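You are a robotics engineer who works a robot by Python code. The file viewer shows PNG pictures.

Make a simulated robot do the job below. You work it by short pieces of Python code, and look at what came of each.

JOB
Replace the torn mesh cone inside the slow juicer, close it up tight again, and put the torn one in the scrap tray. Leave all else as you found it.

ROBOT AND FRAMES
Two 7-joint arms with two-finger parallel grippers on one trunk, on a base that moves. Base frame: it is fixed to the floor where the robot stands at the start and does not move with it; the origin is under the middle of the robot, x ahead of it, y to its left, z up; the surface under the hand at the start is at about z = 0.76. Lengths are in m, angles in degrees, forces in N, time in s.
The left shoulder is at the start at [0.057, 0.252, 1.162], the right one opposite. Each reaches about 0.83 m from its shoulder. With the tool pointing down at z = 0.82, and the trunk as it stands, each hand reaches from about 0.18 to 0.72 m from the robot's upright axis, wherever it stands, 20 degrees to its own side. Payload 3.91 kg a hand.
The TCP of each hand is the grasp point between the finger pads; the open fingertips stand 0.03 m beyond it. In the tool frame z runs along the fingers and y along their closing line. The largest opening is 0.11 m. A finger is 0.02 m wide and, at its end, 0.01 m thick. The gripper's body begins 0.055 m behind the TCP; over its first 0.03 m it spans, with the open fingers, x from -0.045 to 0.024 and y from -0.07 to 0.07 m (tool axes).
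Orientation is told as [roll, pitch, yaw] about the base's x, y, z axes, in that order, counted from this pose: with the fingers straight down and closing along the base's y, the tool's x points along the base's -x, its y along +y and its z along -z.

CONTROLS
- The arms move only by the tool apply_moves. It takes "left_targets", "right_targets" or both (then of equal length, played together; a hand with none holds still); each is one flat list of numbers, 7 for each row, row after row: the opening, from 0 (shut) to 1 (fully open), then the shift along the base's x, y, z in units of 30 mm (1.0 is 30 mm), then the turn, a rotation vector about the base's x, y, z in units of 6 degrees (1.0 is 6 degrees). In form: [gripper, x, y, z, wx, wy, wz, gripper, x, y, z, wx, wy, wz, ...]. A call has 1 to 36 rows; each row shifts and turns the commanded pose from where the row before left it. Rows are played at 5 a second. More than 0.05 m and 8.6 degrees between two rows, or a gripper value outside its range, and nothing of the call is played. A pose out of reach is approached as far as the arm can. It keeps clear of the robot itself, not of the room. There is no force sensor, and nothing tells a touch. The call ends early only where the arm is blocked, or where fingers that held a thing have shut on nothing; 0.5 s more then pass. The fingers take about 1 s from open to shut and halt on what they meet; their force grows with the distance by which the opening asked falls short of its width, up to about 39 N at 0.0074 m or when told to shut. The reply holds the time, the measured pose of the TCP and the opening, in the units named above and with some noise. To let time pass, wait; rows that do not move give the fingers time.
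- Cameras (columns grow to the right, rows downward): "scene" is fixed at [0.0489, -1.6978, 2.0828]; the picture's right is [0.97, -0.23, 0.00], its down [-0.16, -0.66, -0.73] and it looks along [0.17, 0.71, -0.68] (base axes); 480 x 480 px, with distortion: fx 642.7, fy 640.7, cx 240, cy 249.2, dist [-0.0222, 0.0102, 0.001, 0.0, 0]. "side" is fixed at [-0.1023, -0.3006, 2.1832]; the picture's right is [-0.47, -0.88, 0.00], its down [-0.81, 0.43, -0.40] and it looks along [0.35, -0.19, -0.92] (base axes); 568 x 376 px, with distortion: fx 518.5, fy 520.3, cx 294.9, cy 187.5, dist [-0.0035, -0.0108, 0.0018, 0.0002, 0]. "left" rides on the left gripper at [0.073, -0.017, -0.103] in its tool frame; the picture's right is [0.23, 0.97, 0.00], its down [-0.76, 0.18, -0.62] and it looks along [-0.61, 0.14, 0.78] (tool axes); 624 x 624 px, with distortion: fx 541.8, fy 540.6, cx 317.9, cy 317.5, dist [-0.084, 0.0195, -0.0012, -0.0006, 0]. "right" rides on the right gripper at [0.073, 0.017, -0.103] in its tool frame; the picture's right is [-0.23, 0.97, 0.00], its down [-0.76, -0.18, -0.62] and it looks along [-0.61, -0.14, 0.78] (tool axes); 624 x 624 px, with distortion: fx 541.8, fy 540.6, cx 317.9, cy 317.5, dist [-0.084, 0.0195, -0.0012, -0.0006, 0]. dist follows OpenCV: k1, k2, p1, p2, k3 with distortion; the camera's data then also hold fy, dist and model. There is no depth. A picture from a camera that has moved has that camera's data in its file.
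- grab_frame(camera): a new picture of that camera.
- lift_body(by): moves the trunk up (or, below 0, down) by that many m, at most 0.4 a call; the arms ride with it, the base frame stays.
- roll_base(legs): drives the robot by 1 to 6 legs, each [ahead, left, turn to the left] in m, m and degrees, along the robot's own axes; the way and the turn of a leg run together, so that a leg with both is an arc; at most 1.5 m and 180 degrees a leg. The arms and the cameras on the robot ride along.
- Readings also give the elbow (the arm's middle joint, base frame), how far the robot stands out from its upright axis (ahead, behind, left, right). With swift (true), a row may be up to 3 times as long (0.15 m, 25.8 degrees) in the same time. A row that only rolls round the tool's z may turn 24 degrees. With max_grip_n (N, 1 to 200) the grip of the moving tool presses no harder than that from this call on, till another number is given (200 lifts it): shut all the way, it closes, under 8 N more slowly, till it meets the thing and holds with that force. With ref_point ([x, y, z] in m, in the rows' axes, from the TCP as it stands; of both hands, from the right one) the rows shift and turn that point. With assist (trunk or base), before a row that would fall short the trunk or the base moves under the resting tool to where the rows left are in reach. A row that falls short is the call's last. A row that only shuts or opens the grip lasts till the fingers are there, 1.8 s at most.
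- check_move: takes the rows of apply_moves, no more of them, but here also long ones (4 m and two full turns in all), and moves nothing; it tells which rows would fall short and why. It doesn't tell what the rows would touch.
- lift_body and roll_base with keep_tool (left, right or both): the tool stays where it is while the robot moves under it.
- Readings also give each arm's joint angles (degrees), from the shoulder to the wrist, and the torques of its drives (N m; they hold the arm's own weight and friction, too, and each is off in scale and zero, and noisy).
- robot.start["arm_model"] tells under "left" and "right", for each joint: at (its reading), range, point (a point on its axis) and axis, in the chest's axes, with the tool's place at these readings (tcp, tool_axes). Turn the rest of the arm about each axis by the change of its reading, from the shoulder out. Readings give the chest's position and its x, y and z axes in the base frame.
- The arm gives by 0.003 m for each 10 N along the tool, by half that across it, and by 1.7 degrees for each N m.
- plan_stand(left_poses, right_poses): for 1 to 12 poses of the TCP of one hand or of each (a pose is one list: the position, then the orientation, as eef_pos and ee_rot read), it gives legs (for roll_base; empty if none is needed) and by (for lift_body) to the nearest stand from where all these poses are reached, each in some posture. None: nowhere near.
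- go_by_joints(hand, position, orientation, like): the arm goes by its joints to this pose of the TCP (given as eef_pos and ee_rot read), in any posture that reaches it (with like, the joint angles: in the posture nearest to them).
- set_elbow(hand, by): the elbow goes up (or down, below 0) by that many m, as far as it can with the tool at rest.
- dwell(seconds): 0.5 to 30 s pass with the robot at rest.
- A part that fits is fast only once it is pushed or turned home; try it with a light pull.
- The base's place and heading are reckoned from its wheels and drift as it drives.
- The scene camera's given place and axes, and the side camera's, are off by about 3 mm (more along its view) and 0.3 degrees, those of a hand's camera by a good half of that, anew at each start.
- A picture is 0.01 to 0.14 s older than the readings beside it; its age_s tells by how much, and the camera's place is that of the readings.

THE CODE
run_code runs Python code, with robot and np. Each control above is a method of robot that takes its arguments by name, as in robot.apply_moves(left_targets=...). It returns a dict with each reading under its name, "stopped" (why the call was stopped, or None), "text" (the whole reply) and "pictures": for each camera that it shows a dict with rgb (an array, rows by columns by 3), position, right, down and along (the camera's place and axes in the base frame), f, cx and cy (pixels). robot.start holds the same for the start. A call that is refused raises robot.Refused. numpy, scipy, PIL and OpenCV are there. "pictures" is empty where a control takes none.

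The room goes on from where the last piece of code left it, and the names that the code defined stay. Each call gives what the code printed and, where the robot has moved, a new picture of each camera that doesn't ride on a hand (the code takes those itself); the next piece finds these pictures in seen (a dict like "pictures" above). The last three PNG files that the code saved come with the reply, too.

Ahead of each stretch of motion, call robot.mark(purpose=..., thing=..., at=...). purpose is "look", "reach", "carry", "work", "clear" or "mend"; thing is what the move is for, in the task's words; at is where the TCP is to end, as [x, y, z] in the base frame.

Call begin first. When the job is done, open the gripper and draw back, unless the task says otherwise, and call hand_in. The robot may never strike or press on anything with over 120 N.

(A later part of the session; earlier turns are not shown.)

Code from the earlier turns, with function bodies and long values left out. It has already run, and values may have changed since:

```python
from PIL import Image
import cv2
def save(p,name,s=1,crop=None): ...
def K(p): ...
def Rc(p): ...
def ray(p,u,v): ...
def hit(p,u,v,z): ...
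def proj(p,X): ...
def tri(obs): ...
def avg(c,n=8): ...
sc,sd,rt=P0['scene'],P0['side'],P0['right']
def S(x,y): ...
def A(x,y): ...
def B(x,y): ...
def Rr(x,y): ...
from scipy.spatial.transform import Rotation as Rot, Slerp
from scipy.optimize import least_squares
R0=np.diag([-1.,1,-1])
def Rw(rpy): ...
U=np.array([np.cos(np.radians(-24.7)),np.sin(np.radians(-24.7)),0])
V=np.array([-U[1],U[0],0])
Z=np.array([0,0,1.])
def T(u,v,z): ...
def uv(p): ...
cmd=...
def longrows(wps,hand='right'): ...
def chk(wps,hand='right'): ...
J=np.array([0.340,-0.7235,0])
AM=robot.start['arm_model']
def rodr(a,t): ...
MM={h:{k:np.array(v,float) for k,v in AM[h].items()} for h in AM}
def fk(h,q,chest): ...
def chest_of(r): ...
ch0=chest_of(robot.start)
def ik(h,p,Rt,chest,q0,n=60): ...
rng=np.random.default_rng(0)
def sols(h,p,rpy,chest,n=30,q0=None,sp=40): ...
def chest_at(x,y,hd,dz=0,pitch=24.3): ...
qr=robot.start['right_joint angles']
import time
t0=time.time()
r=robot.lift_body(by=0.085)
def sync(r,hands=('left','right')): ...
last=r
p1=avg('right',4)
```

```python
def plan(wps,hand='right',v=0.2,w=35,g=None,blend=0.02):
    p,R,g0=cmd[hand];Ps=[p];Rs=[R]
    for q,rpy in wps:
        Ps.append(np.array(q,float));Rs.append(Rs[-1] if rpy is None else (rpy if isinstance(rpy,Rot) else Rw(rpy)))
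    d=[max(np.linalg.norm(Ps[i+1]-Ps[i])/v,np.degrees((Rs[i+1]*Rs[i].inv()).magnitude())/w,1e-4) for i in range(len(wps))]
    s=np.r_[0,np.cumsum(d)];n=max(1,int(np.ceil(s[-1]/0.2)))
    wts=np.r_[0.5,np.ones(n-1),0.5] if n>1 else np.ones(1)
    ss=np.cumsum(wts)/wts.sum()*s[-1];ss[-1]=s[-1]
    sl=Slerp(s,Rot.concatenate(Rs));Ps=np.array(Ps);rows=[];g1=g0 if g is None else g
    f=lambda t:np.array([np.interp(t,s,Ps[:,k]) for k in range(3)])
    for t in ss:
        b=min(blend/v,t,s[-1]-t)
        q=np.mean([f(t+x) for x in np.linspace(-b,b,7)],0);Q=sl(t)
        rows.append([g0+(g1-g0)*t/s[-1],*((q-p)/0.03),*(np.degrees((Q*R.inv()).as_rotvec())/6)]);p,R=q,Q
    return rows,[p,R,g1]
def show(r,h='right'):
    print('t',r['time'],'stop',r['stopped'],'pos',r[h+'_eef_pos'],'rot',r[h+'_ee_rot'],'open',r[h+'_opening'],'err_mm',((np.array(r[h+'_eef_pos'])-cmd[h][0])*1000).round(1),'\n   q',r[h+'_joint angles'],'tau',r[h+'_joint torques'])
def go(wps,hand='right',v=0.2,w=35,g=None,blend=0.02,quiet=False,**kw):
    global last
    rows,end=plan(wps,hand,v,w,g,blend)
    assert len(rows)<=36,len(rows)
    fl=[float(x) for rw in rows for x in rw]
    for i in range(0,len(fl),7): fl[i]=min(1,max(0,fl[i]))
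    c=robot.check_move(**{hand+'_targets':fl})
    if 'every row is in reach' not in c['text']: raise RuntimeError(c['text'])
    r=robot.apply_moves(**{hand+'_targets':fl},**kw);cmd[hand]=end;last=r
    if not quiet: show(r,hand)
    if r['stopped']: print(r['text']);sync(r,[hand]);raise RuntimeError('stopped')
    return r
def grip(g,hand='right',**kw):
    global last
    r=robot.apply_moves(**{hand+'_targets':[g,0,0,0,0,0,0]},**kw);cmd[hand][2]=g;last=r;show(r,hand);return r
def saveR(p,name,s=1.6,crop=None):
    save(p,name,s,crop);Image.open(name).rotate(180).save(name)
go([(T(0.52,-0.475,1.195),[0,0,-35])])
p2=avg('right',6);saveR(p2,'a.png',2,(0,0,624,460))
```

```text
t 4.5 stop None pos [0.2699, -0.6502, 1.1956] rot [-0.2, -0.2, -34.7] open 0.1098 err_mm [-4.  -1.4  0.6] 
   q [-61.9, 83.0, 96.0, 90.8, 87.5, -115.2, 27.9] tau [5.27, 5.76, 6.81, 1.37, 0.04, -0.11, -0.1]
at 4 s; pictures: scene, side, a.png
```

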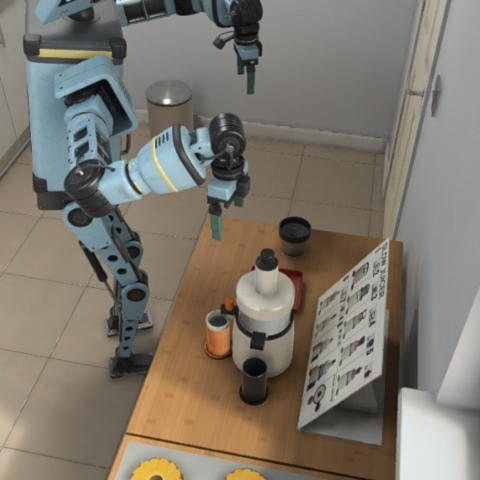

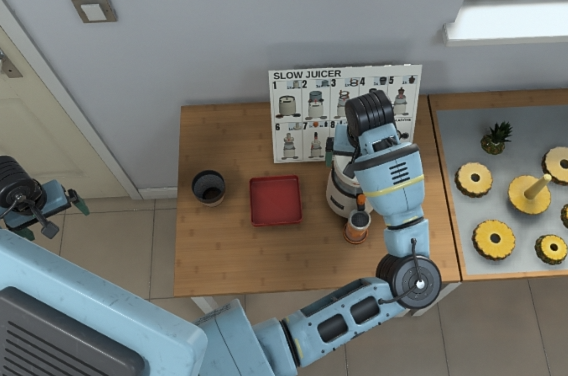

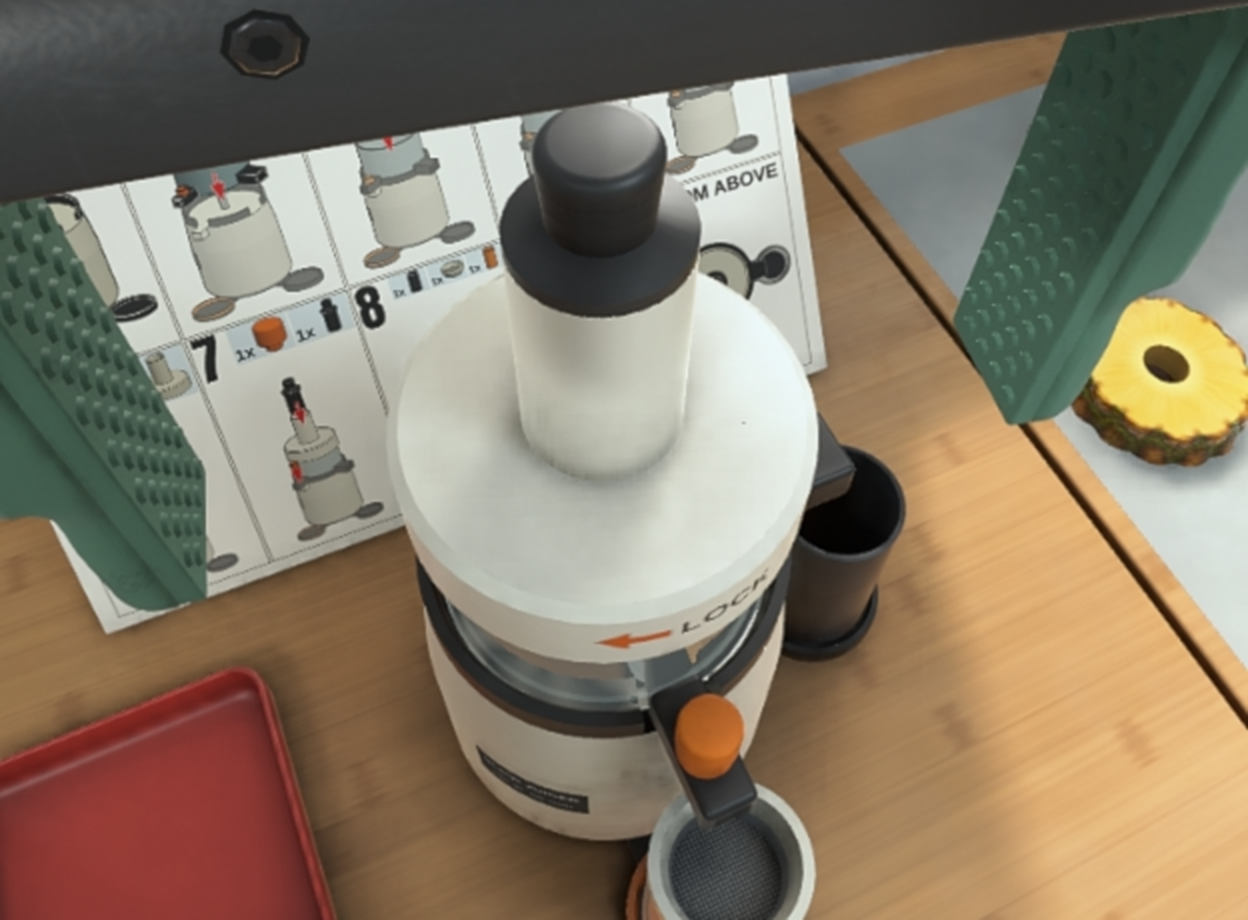

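```python
r=robot.grab_frame(camera='right');print(r['text'])
def circ(c,rad,n=180):
    a=np.linspace(0,2*np.pi,n);return np.array(c)+np.c_[rad*np.cos(a),rad*np.sin(a),0*a]
def over(p,curves,name,s=2,crop=None,rot=False,gam=1.0):
    rgb=(255*(np.asarray(p['rgb'])/255.)**gam).astype(np.uint8)
    im=Image.fromarray(rgb);crop=crop or (0,0,im.width,im.height);im=im.crop(crop);im=np.array(im.resize((int(im.width*s),int(im.height*s)),Image.LANCZOS))
    cols=[(255,0,0),(0,255,0),(0,128,255),(255,0,255),(255,255,0),(0,255,255)]
    for i,c in enumerate(curves):
        for x in (proj(p,c)+.5-np.array(crop[:2]))*s:
            if np.all(np.abs(x)<1e4): cv2.circle(im,(int(x[0]),int(x[1])),1,cols[i%6],-1)
    im=Image.fromarray(im)
    (im.rotate(180) if rot else im).save(name)
def unrot(pts,s,crop): return [(crop[2]-x/s-.5,crop[3]-y/s-.5) for x,y in pts]
def unc(pts,s,crop): return [(crop[0]+x/s-.5,crop[1]+y/s-.5) for x,y in pts]
def fitc(p,pts,z):
    X=np.array([hit(p,u,v,z) for u,v in pts])[:,:2]
    s=np.linalg.lstsq(np.c_[2*X,np.ones(len(X))],(X**2).sum(1),rcond=None)[0];c=s[:2];rad=np.sqrt(s[2]+c@c)
    return c,round(rad,4),round(float(np.std(np.linalg.norm(X-c,axis=1)-rad)),5)
cr=(0,0,624,460)
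lid=unrot([(388,430),(397,385),(425,335),(470,295),(740,297),(785,340),(810,390),(818,440),(808,495),(770,555),(700,605),(610,622),(520,603),(450,555),(402,490)],2,cr)
col=unrot([(501,230),(510,200),(530,180),(675,180),(695,205),(700,235),(688,272),(650,303),(605,311),(555,298),(515,268)],2,cr)
for z in [1.0,1.005,1.01]: print('lid',z,fitc(p2,lid,z))
for z in [1.09,1.095,1.10,1.105]: print('col',z,fitc(p2,col,z))
print(tri([S(390,213),A(641,483),(p2,*unrot([(599,143)],2,cr)[0])]))
print(tri([S(237,402),A(609,857),(p2,*unrot([(711,728)],2,cr)[0])]))
cs=[circ(J+1.006*Z,0.066),circ(J+0.98*Z,0.066),circ(J+1.10*Z,0.023),circ(J+1.124*Z,0.014),circ(J+1.01*Z,0.023),circ(J+0.92*Z,0.07),circ(J+0.76*Z,0.077)]
over(p2,cs,'a.png',3,(180,20,460,430),True);over(sc,cs,'b.png',7,(195,235,315,410));over(sd,cs,'c.png',9,(320,120,420,220))
```

```text
taken
lid 1.0 (array([ 0.3449, -0.7322]), np.float64(0.0686), 0.00078)
lid 1.005 (array([ 0.3428, -0.7299]), np.float64(0.0674), 0.00077)
lid 1.01 (array([ 0.3407, -0.7276]), np.float64(0.0663), 0.00075)
col 1.09 (array([ 0.3453, -0.732 ]), np.float64(0.026), 0.00053)
col 1.095 (array([ 0.3422, -0.7287]), np.float64(0.0254), 0.00051)
col 1.1 (array([ 0.3392, -0.7254]), np.float64(0.0248), 0.0005)
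col 1.105 (array([ 0.3362, -0.7221]), np.float64(0.0241), 0.00049)
(array([ 0.3404, -0.7247,  1.1276]), [0.0032, 0.0035, 0.0012])
(array([ 0.2626, -0.6884,  0.9564]), [0.0042, 0.0045, 0.0019])
at 4 s; pictures: a.png, b.png, c.png
```

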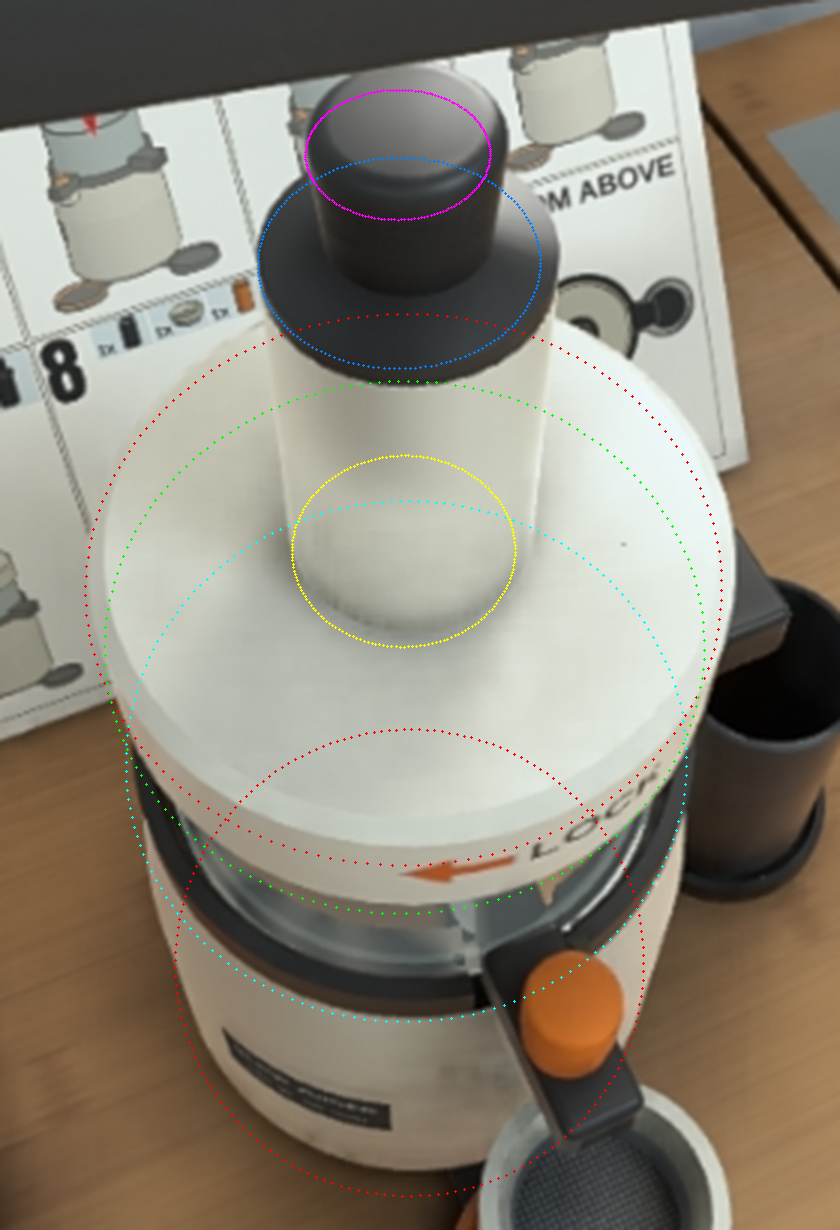

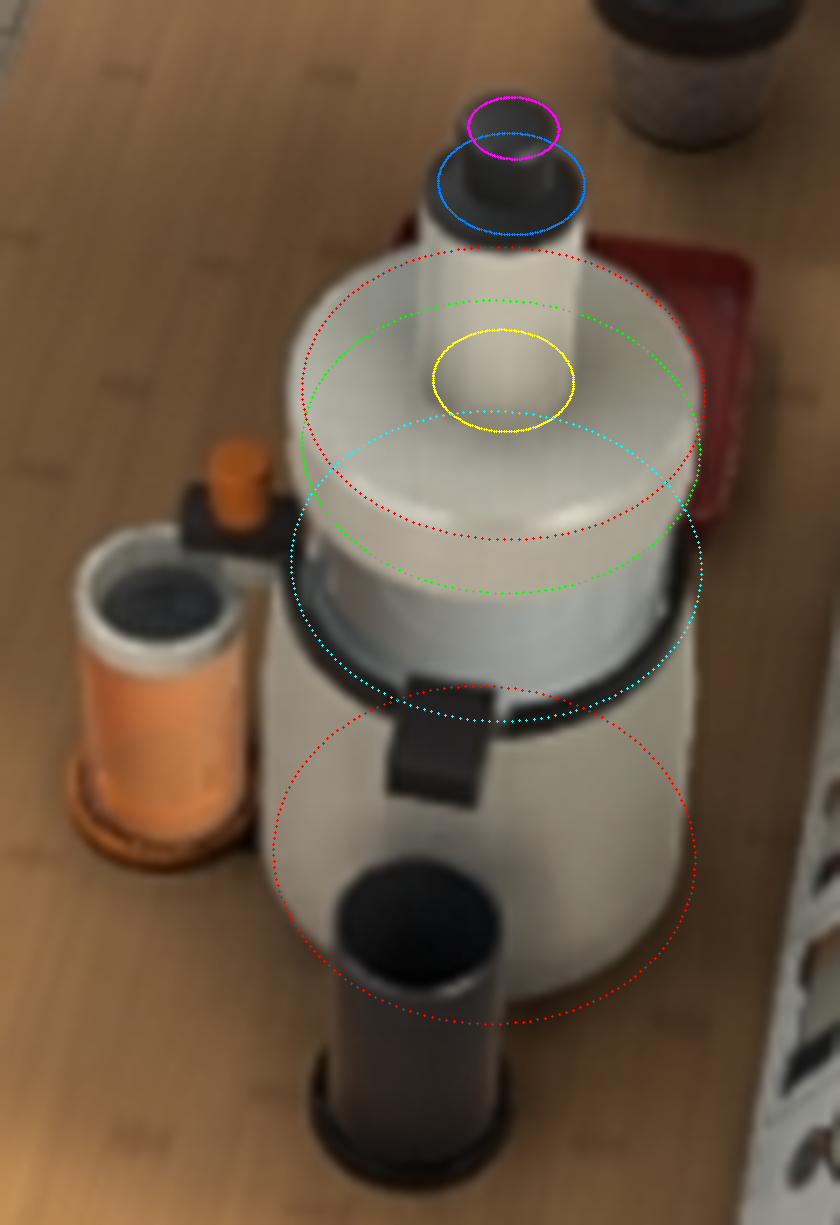

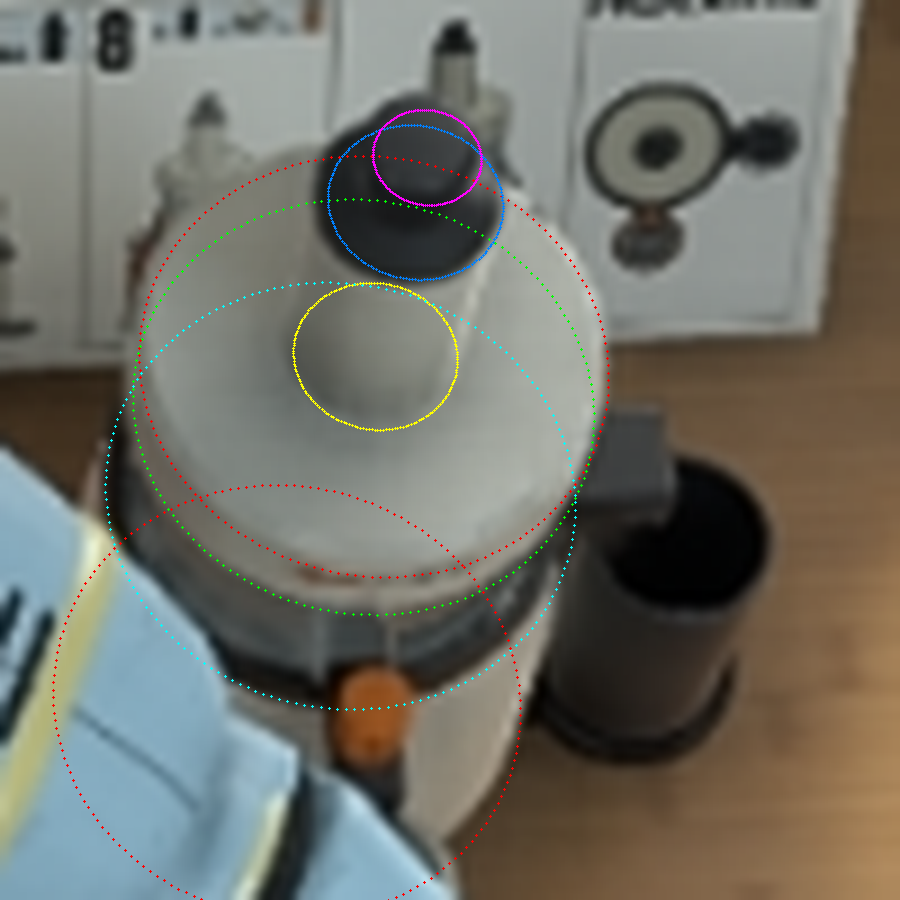

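```python
saveR(p2,'a.png',8,(260,260,390,415))
print({k:v for k,v in p2.items() if k!='rgb'})
print(r.keys())
saveR(p2,'b.png',6,(360,170,560,410))
```

```text
{'position': array([ 0.2192, -0.5949,  1.2981]), 'right': array([ 0.7427,  0.6696, -0.0026]), 'down': array([ 0.5222, -0.5768,  0.6282]), 'along': array([ 0.4191, -0.4679, -0.7781]), 'f': 541.8, 'cx': 317.9, 'cy': 317.5, 'fy': 540.6, 'dist': array([-0.084 ,  0.0195, -0.0012, -0.0006,  0.    ]), 'model': 'radial', 'age_s': 0.02}
dict_keys(['stopped', 'text', 'taken', 'pictures'])
at 4 s; pictures: a.png, b.png
```

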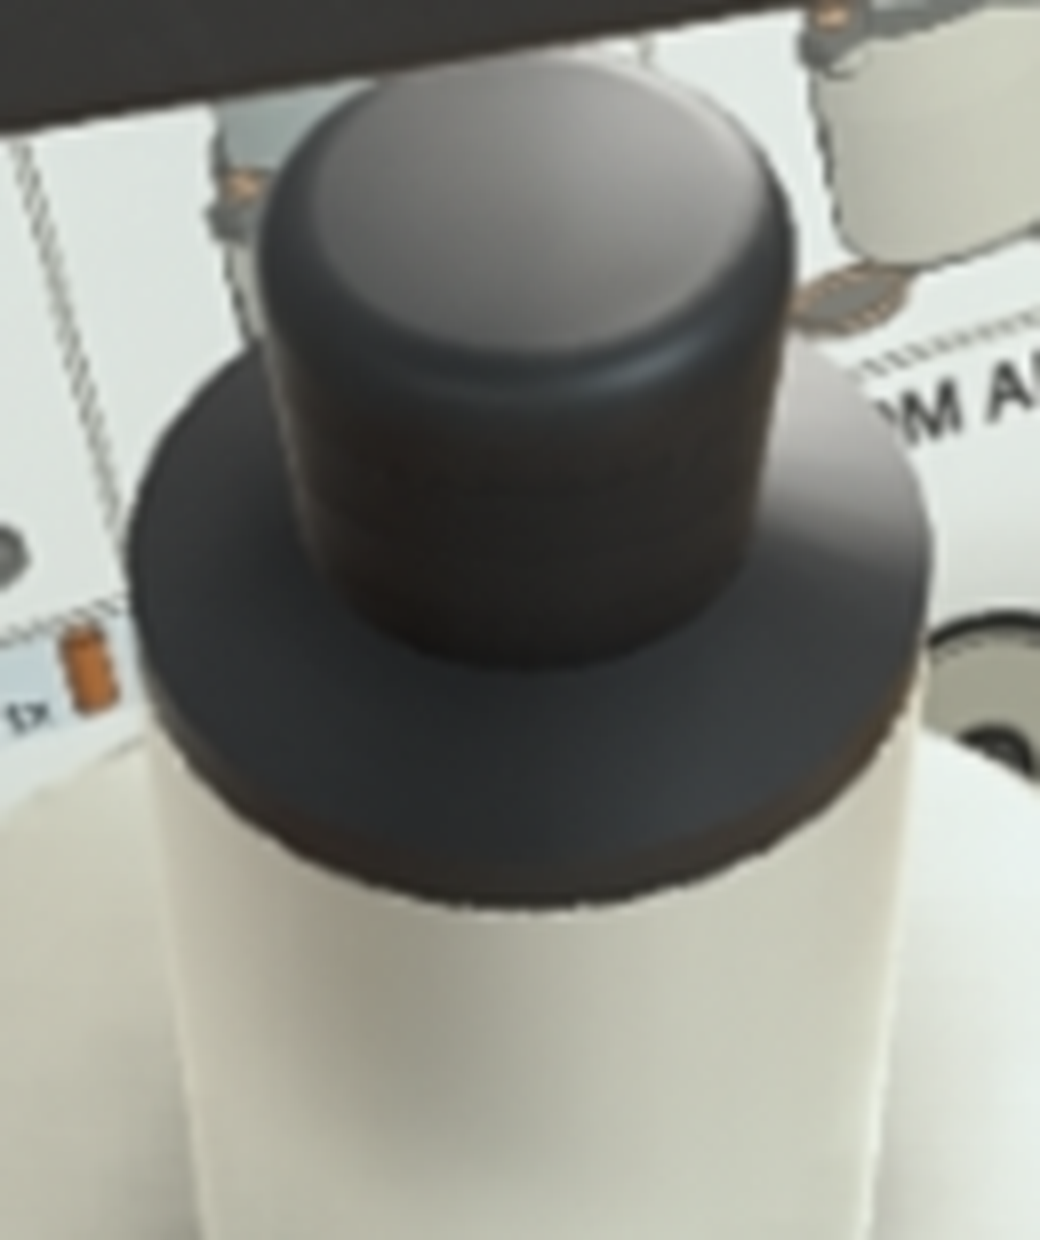

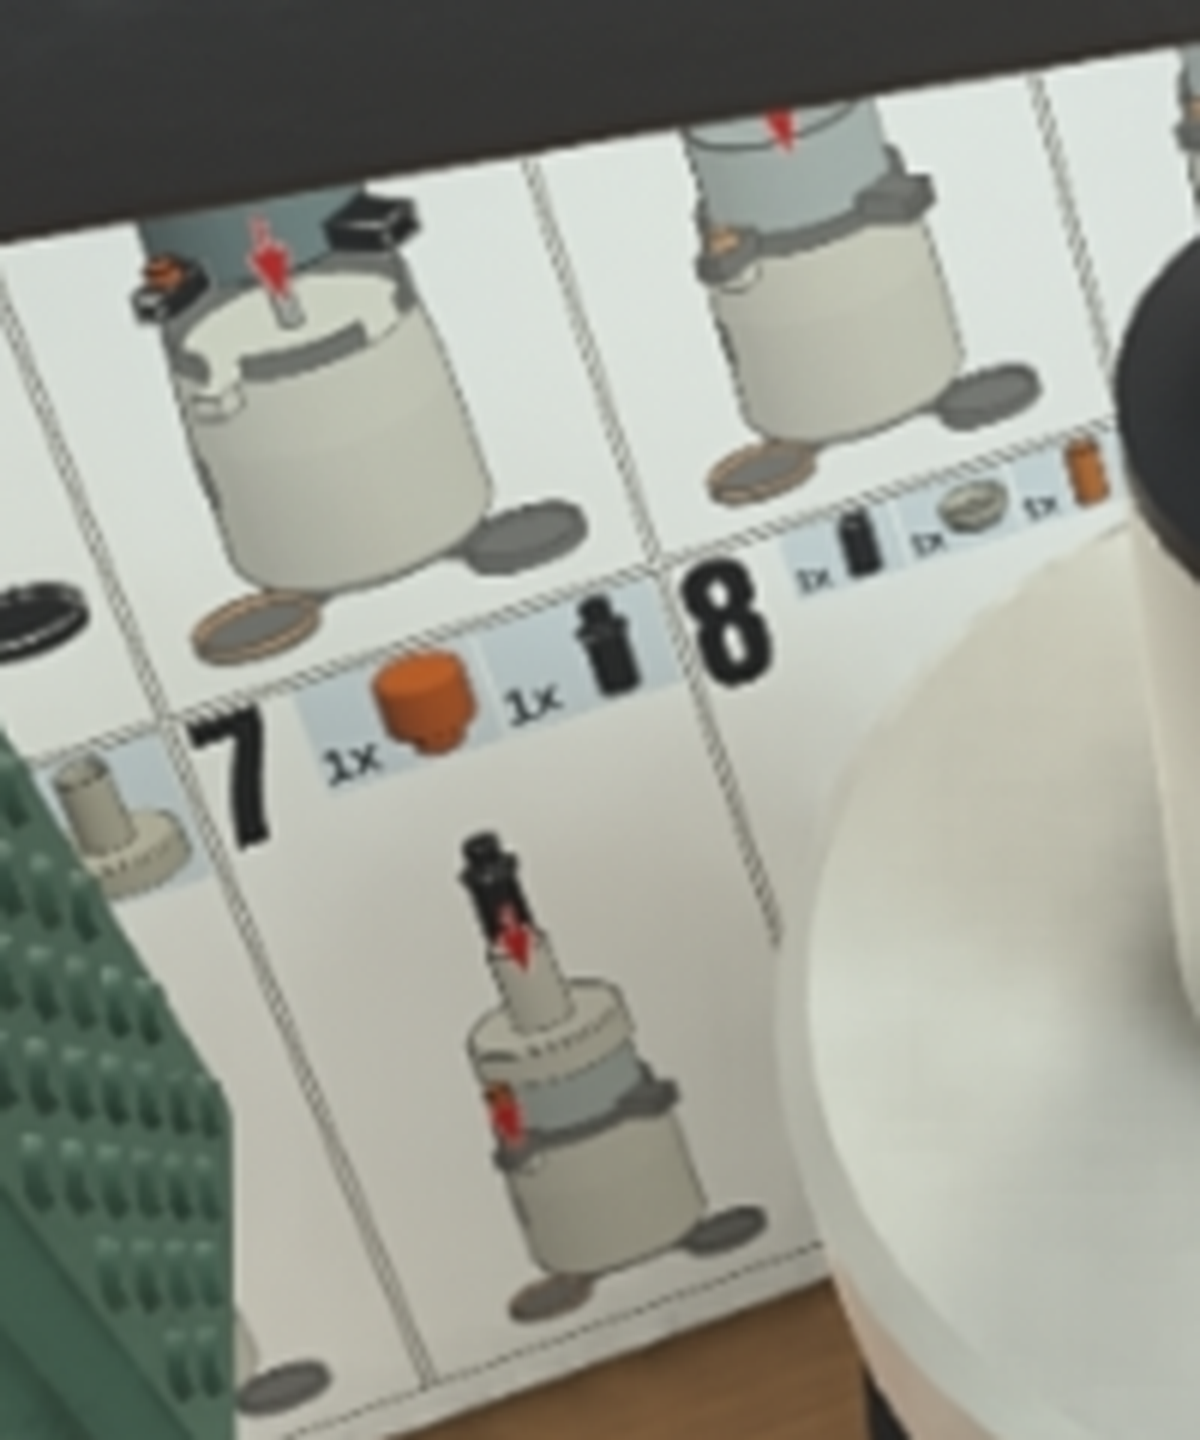

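```python
J=np.array([0.340,-0.726,0])
go([(J+1.18*Z,[0,0,-55])])
p3=avg('right',6);saveR(p3,'a.png',2,(0,0,624,460));print(p3['position'])
```

```text
t 5.8 stop None pos [0.3379, -0.7282, 1.1813] rot [0.0, -0.4, -55.4] open 0.1098 err_mm [-2.1 -2.2  1.3] 
   q [-46.6, 98.7, 70.4, 58.3, 86.1, -104.9, 30.9] tau [8.68, 10.31, 6.53, 1.59, 0.15, 0.04, -0.07]
[ 0.3084 -0.6586  1.2832]
at 6 s; pictures: scene, side, a.png
```

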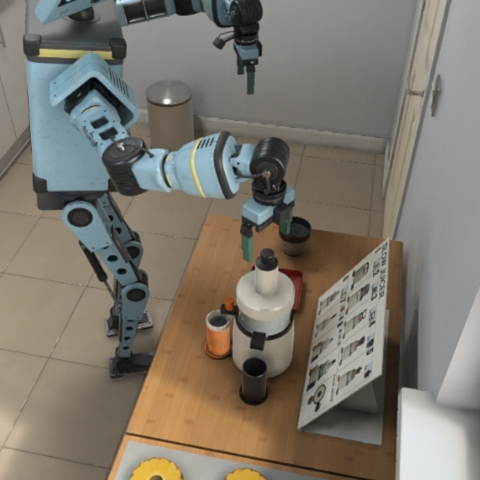

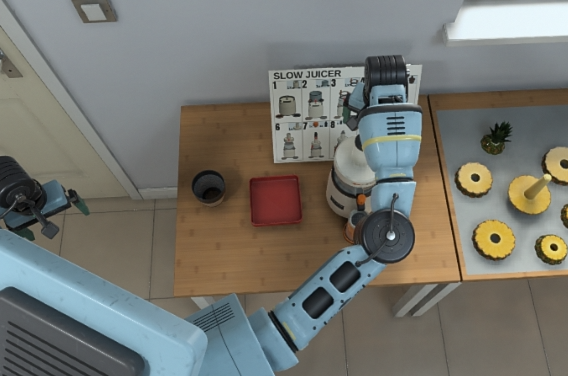

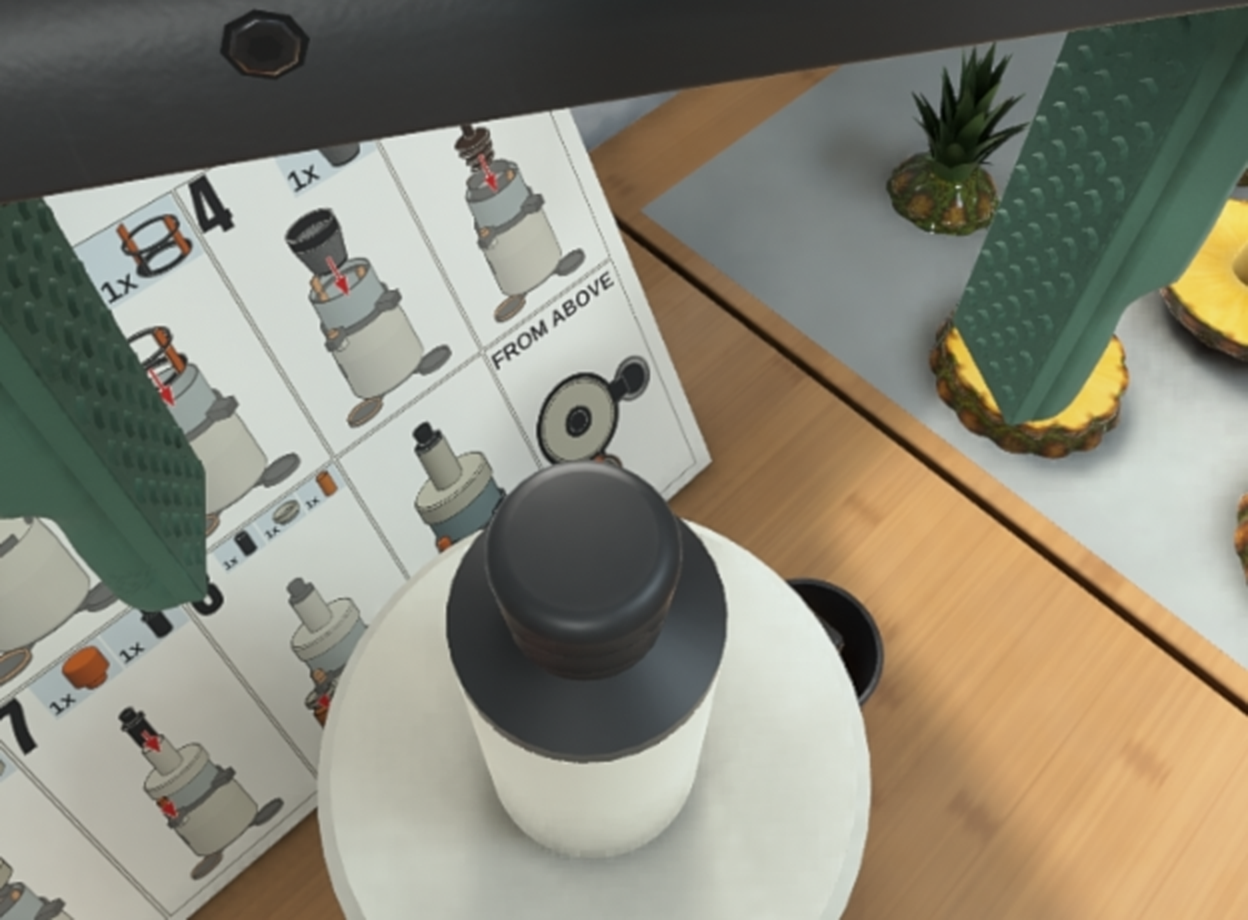

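```python
from scipy.ndimage import map_coordinates, gaussian_filter
def snap(p,pts,cen,w=3):
    im=gaussian_filter(p['rgb'].astype(float),(0.6,0.6,0));out=[]
    for u,v in pts:
        n=np.array([u,v])-cen;n/=np.linalg.norm(n);t=np.arange(-w,w+.01,.1)
        pr=np.array([map_coordinates(im[...,k],[v+t*n[1],u+t*n[0]],order=3,prefilter=False) for k in range(3)])
        gq=np.linalg.norm(np.gradient(pr,axis=1),axis=0);i=gq.argmax();out.append((u+t[i]*n[0],v+t[i]*n[1]))
    return out
def sn(p,pts,w=3): return snap(p,pts,np.mean(pts,0),w)
def fit3(obs,x0):
    def f(x): return np.concatenate([[np.linalg.norm(hit(p,u,v,x[2])[:2]-x[:2])-x[3] for u,v in pts] for p,pts in obs])
    s=least_squares(f,x0,loss='soft_l1',f_scale=0.0004);return s.x,np.std(s.fun).round(5)
lid3=unrot([(319,790),(330,700),(365,625),(420,565),(465,538),(700,527),(760,560),(820,620),(858,695),(871,790),(860,880),(328,880)],2,cr)
col3=unrot([(447,620),(455,575),(480,535),(700,540),(720,580),(727,625),(715,680),(680,725),(630,749),(585,755),(540,748),(490,715),(458,672)],2,cr)
col2=unrot([(128,570),(155,450),(230,360),(830,360),(905,450),(930,560),(890,700),(770,810),(530,865),(300,810),(170,700)],8,(260,260,390,415))
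print('lid',fit3([(p2,sn(p2,lid[:9]+lid[-1:])),(p3,sn(p3,lid3))],[.34,-.726,1.005,.067]))
print('col',fit3([(p2,sn(p2,col2,1)),(p3,sn(p3,col3,1))],[.34,-.726,1.1,.025]))
print('knob',tri([(p2,*unrot([(535,205)],8,(260,260,390,415))[0]),(p3,*unrot([(583,534)],2,cr)[0])]))
Rt=Rw([0,0,0]).as_matrix()@R0
CAMR=np.array([[-0.229,0.9734,0],[-0.7612,-0.179,-0.6233],[-0.6067,-0.1427,0.782]]);CAMP=np.array([0.0726,0.0171,-0.1028])
def tcp(n=10):
    ps=[robot.grab_frame(camera='right')['pictures']['right'] for i in range(n)]
    Rm=Rot.from_matrix(np.mean([Rc(p).T@CAMR for p in ps],0)).as_matrix();c=np.mean([p['position'] for p in ps],0)
    return c-Rm@CAMP,Rot.from_matrix(Rm@R0).as_euler('xyz',degrees=True),np.std([p['position'] for p in ps],0)
print(tcp())
saveR(p3,'a.png',6,(330,240,590,410))
```

```text
lid (array([ 0.3408, -0.7273,  1.0095,  0.0669]), np.float64(0.00086))
col (array([ 0.3404, -0.7262,  1.0995,  0.0248]), np.float64(0.00027))
knob (array([ 0.341 , -0.7276,  1.1269]), [0.0001, 0.0001])
(array([ 0.3364, -0.7287,  1.1811]), array([  0.0112,  -0.5252, -55.116 ]), array([0., 0., 0.]))
at 6 s; pictures: a.png
```

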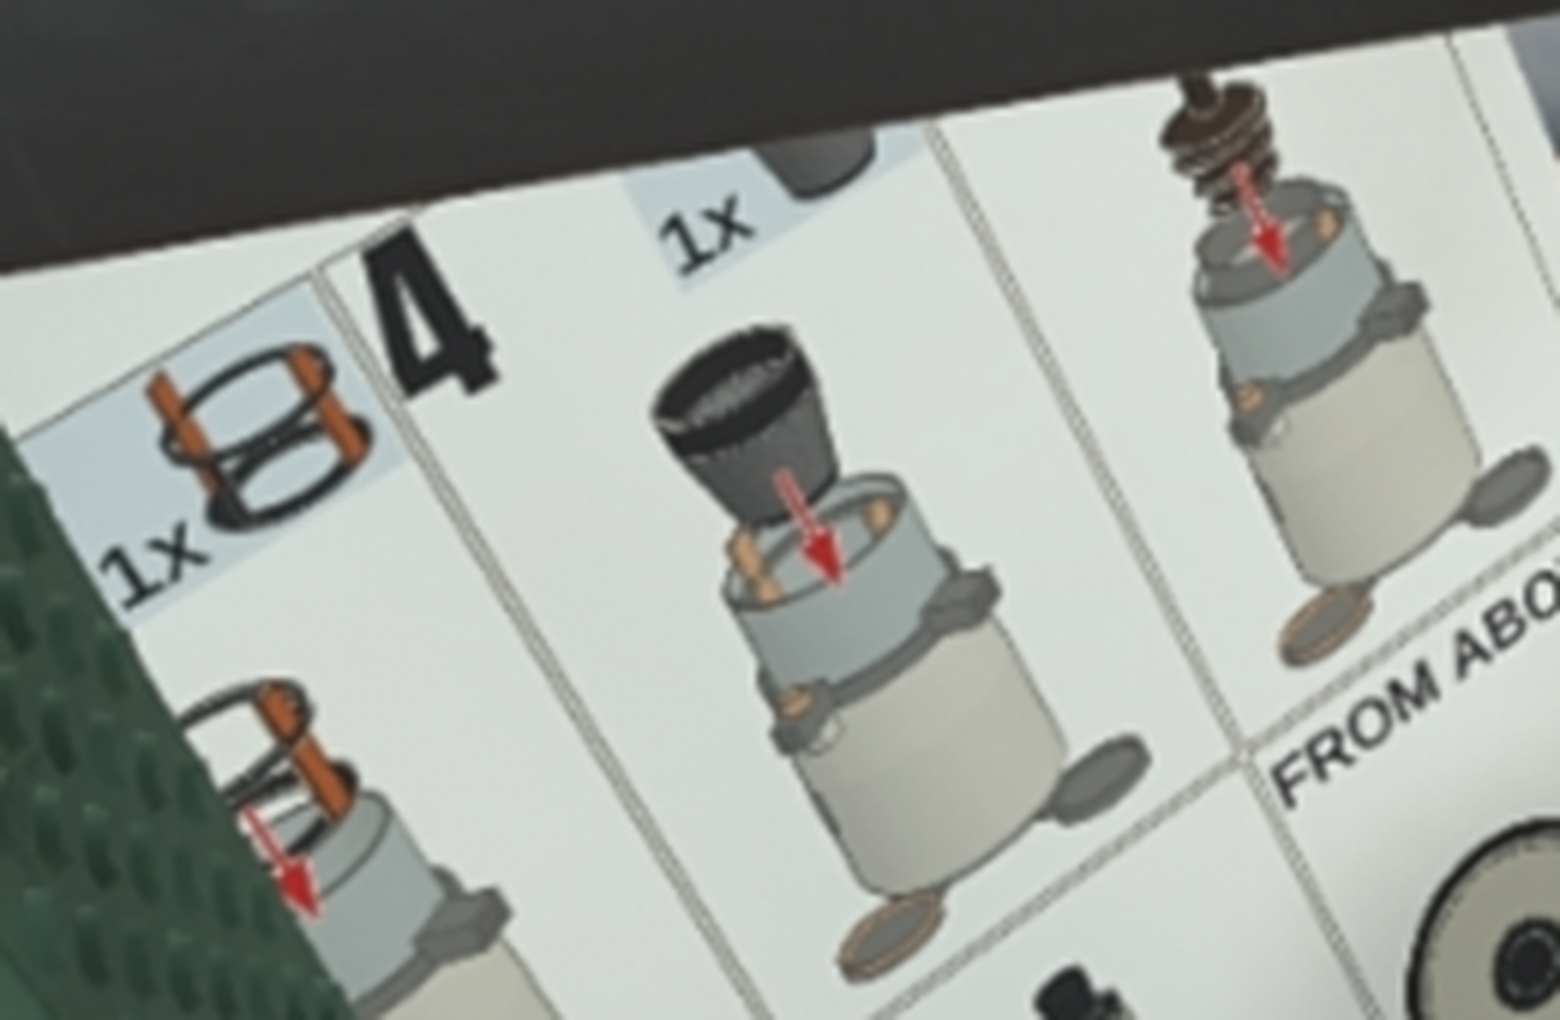

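```python
pt=dict(p3);pt.update(position=CAMP,right=CAMR[0],down=CAMR[1],along=CAMR[2])
for u,v in unrot([(207,598),(204,470),(1010,423),(954,320)],2,cr): print(hit(pt,u,v,0.03))
cmd['right'][0]=np.array([0.3376,-0.7281,1.1812]);cmd['right'][1]=Rw([0,-0.42,-55.2])
J=np.array([0.3405,-0.7267,0])
go([(J+1.16*Z,[0,0,-55]),(J+1.088*Z,[0,0,-55])],v=0.12,g=0.72)
p4=avg('right',4);saveR(p4,'a.png',2,(0,0,624,460));print(tcp(1))
```

```text
[0.0082 0.0556 0.03  ]
[-0.0111  0.0558  0.03  ]
[ 0.0076 -0.0571  0.03  ]
[-0.0115 -0.0568  0.03  ]
t 7.3 stop None pos [0.3412, -0.7256, 1.0873] rot [-0.1, 0.0, -54.8] open 0.0791 err_mm [ 0.7  1.1 -0.7] 
   q [-46.9, 96.5, 53.9, 62.1, 94.0, -90.1, 32.3] tau [8.8, 9.95, 7.07, 0.31, 0.03, -0.06, -0.06]
(array([ 0.341 , -0.7258,  1.0875]), array([  0.0129,  -0.1227, -54.7623]), array([0., 0., 0.]))
at 7 s; pictures: scene, side, a.png
```

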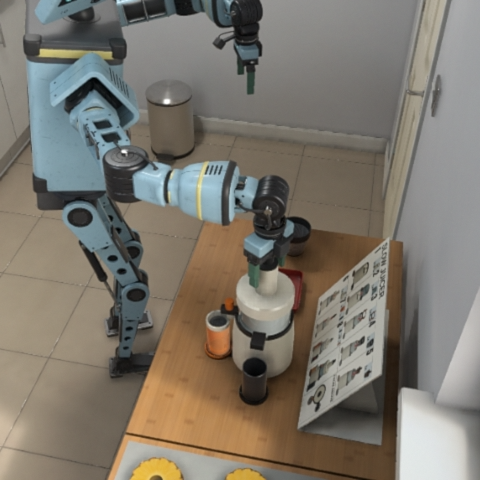

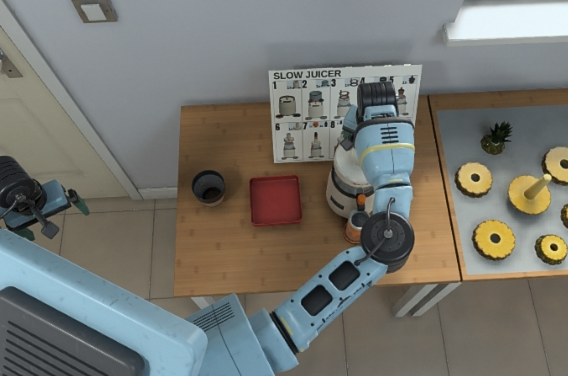

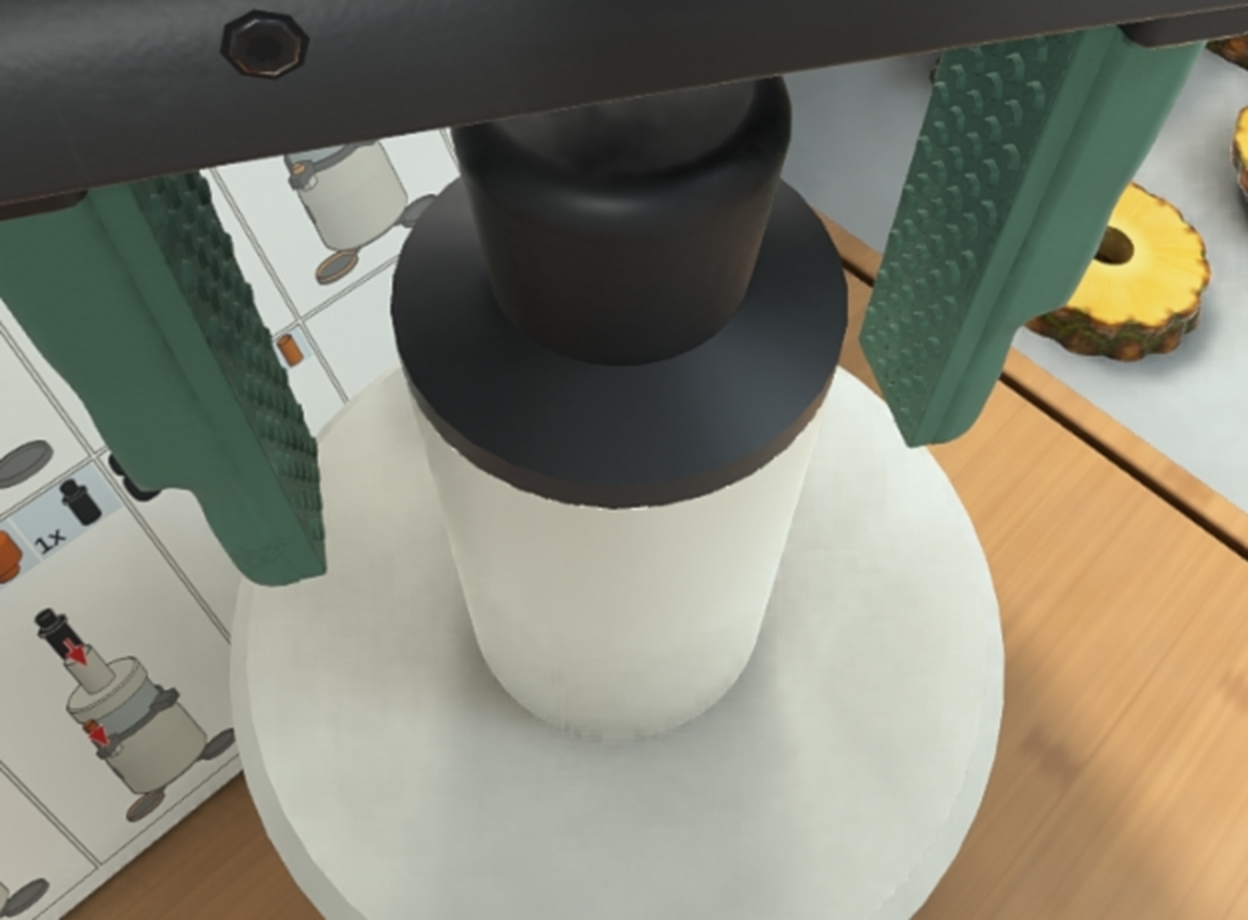

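```python
col4=unrot([(391,305),(400,255),(430,205),(455,183),(790,188),(825,225),(847,290),(835,355),(790,420),(710,470),(620,485),(530,468),(455,420),(405,355)],2,cr)
lid4=unrot([(230,665),(238,600),(345,405),(385,375),(855,380),(940,465),(985,555),(1004,670),(985,790),(930,900),(295,880),(250,785)],2,cr)
print('lid',fit3([(p2,sn(p2,lid[:9]+lid[-1:],1)),(p3,sn(p3,lid3,1)),(p4,sn(p4,lid4,2))],[.34,-.726,1.005,.067]))
print('col',fit3([(p2,sn(p2,col2,1)),(p3,sn(p3,col3,1)),(p4,sn(p4,col4,2))],[.34,-.726,1.1,.025]))
print(fitc(p4,sn(p4,col4,2),1.0995),fitc(p4,sn(p4,lid4,2),1.0095))
```

```text
lid (array([ 0.3408, -0.7272,  1.0078,  0.0675]), np.float64(0.00066))
col (array([ 0.3404, -0.7264,  1.0982,  0.0249]), np.float64(0.00057))
(array([ 0.3394, -0.7244]), np.float64(0.0244), 0.0001) (array([ 0.3399, -0.7255]), np.float64(0.0666), 0.00047)
at 7 s; pictures: none, as the robot has not moved
```

```python
grip(0.0)
robot.mark(purpose='work',thing='slow juicer lid',at=[0.3405,-0.7267,1.088])
go([(J+1.088*Z,[0,0,-37])],w=25)
p5=avg('right',3);saveR(p5,'a.png',1.6,(0,0,624,460))
s5=avg('scene',6);
def pair(a,b,name,s,crop):
    ims=[Image.fromarray(p['rgb']).crop(crop) for p in (a,b)];ims=[i.resize((i.width*s,i.height*s),Image.LANCZOS) for i in ims]
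    Image.fromarray(np.hstack([np.array(i) for i in ims])).save(name)
pair(sc,s5,'b.png',6,(195,235,315,410))
```

```text
t 8.3 stop None pos [0.3409, -0.7257, 1.0874] rot [0.0, 0.0, -54.8] open 0.0497 err_mm [ 0.4  1.  -0.6] 
   q [-46.9, 96.5, 53.9, 62.2, 94.0, -90.1, 32.3] tau [8.16, 10.51, 6.69, 0.05, 0.06, -0.12, -0.1]
t 9.6 stop None pos [0.3414, -0.7256, 1.0879] rot [0.1, -0.3, -37.5] open 0.0497 err_mm [ 0.9  1.1 -0.1] 
   q [-46.1, 96.4, 53.1, 62.4, 94.0, -90.1, 15.1] tau [8.41, 10.45, 6.69, 0.22, 0.07, -0.02, -0.46]
at 10 s; pictures: scene, side, a.png, b.png
```

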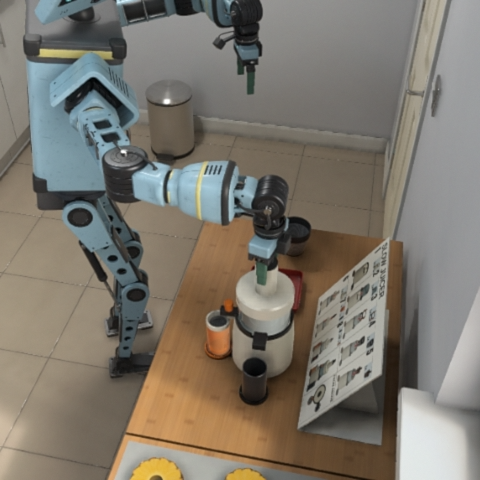

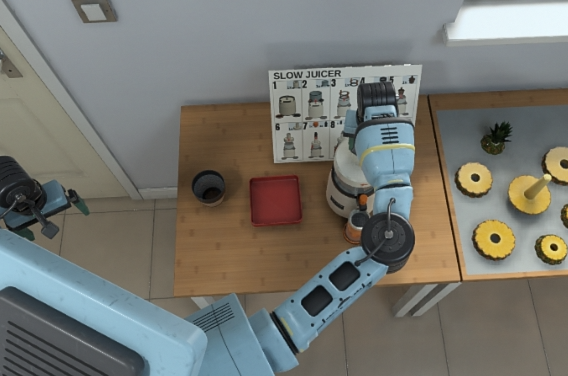

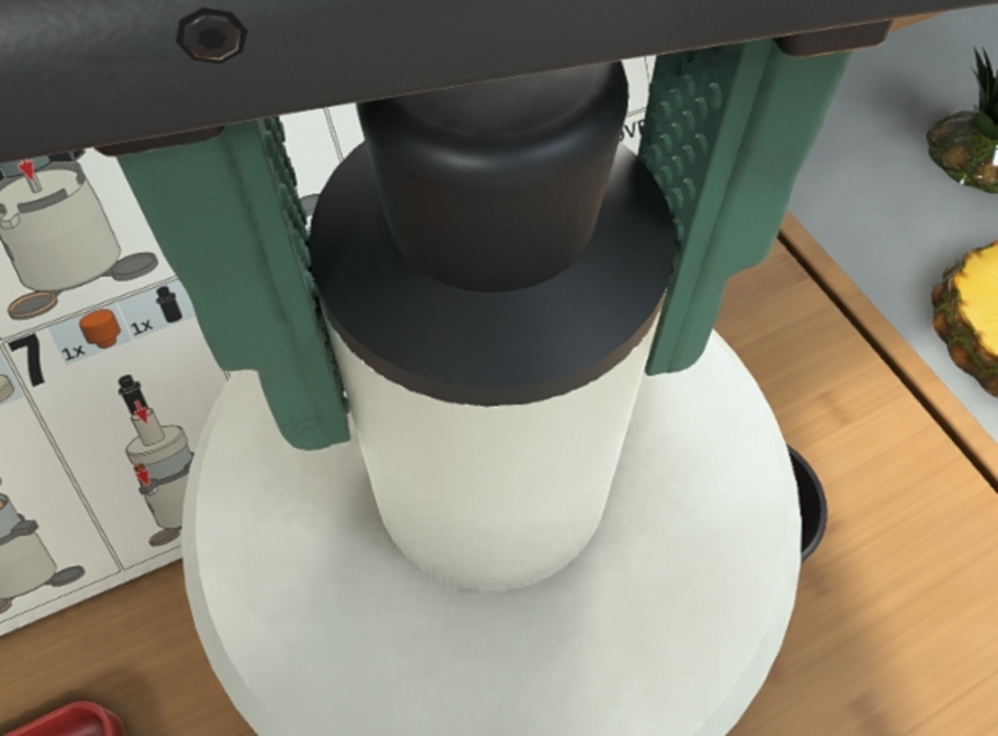

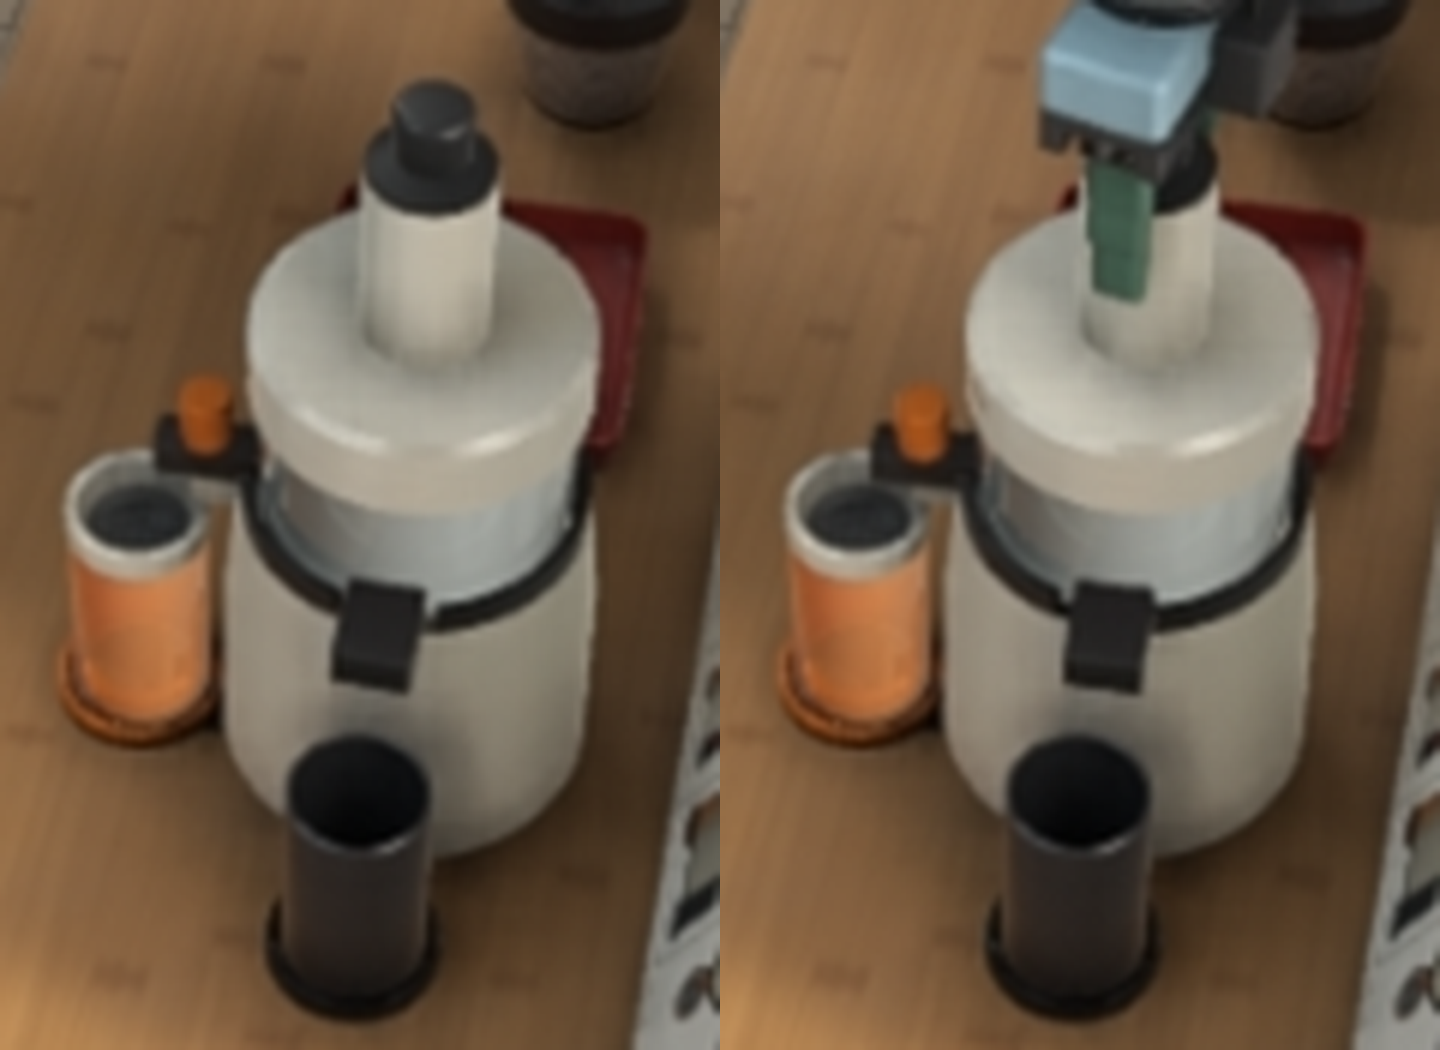

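```python
for yw in [-27,-17,-7]:
    r=go([(J+1.0885*Z,[0,0,yw])],w=25)
    if r['right_joint torques'][6]<-0.75 or r['right_ee_rot'][2]<yw-1.3: break
p6=avg('right',3);saveR(p6,'a.png',1.6,(0,0,624,460))
s6=avg('scene',6);pair(s5,s6,'b.png',6,(195,235,315,410))
```

```text
t 10.7 stop None pos [0.3416, -0.7254, 1.0882] rot [-0.1, -0.1, -26.9] open 0.0497 err_mm [ 1.1  1.3 -0.3] 
   q [-45.8, 96.5, 52.6, 62.2, 94.3, -90.0, 4.5] tau [7.87, 10.13, 6.16, -0.27, -0.35, 0.17, -0.26]
t 11.5 stop None pos [0.3406, -0.7246, 1.0895] rot [0.0, -0.2, -16.9] open 0.0497 err_mm [0.1 2.1 1. ] 
   q [-45.3, 96.5, 52.2, 62.3, 94.3, -90.0, -5.6] tau [7.94, 9.89, 5.98, -0.41, -0.34, 0.08, -0.16]
t 12.5 stop None pos [0.3406, -0.7244, 1.0899] rot [0.1, -0.2, -7.0] open 0.0497 err_mm [0.1 2.3 1.4] 
   q [-44.9, 96.6, 51.7, 62.3, 94.4, -89.9, -15.5] tau [7.28, 10.67, 6.22, -0.79, -0.16, -0.1, -0.09]
at 12 s; pictures: scene, side, a.png, b.png
```

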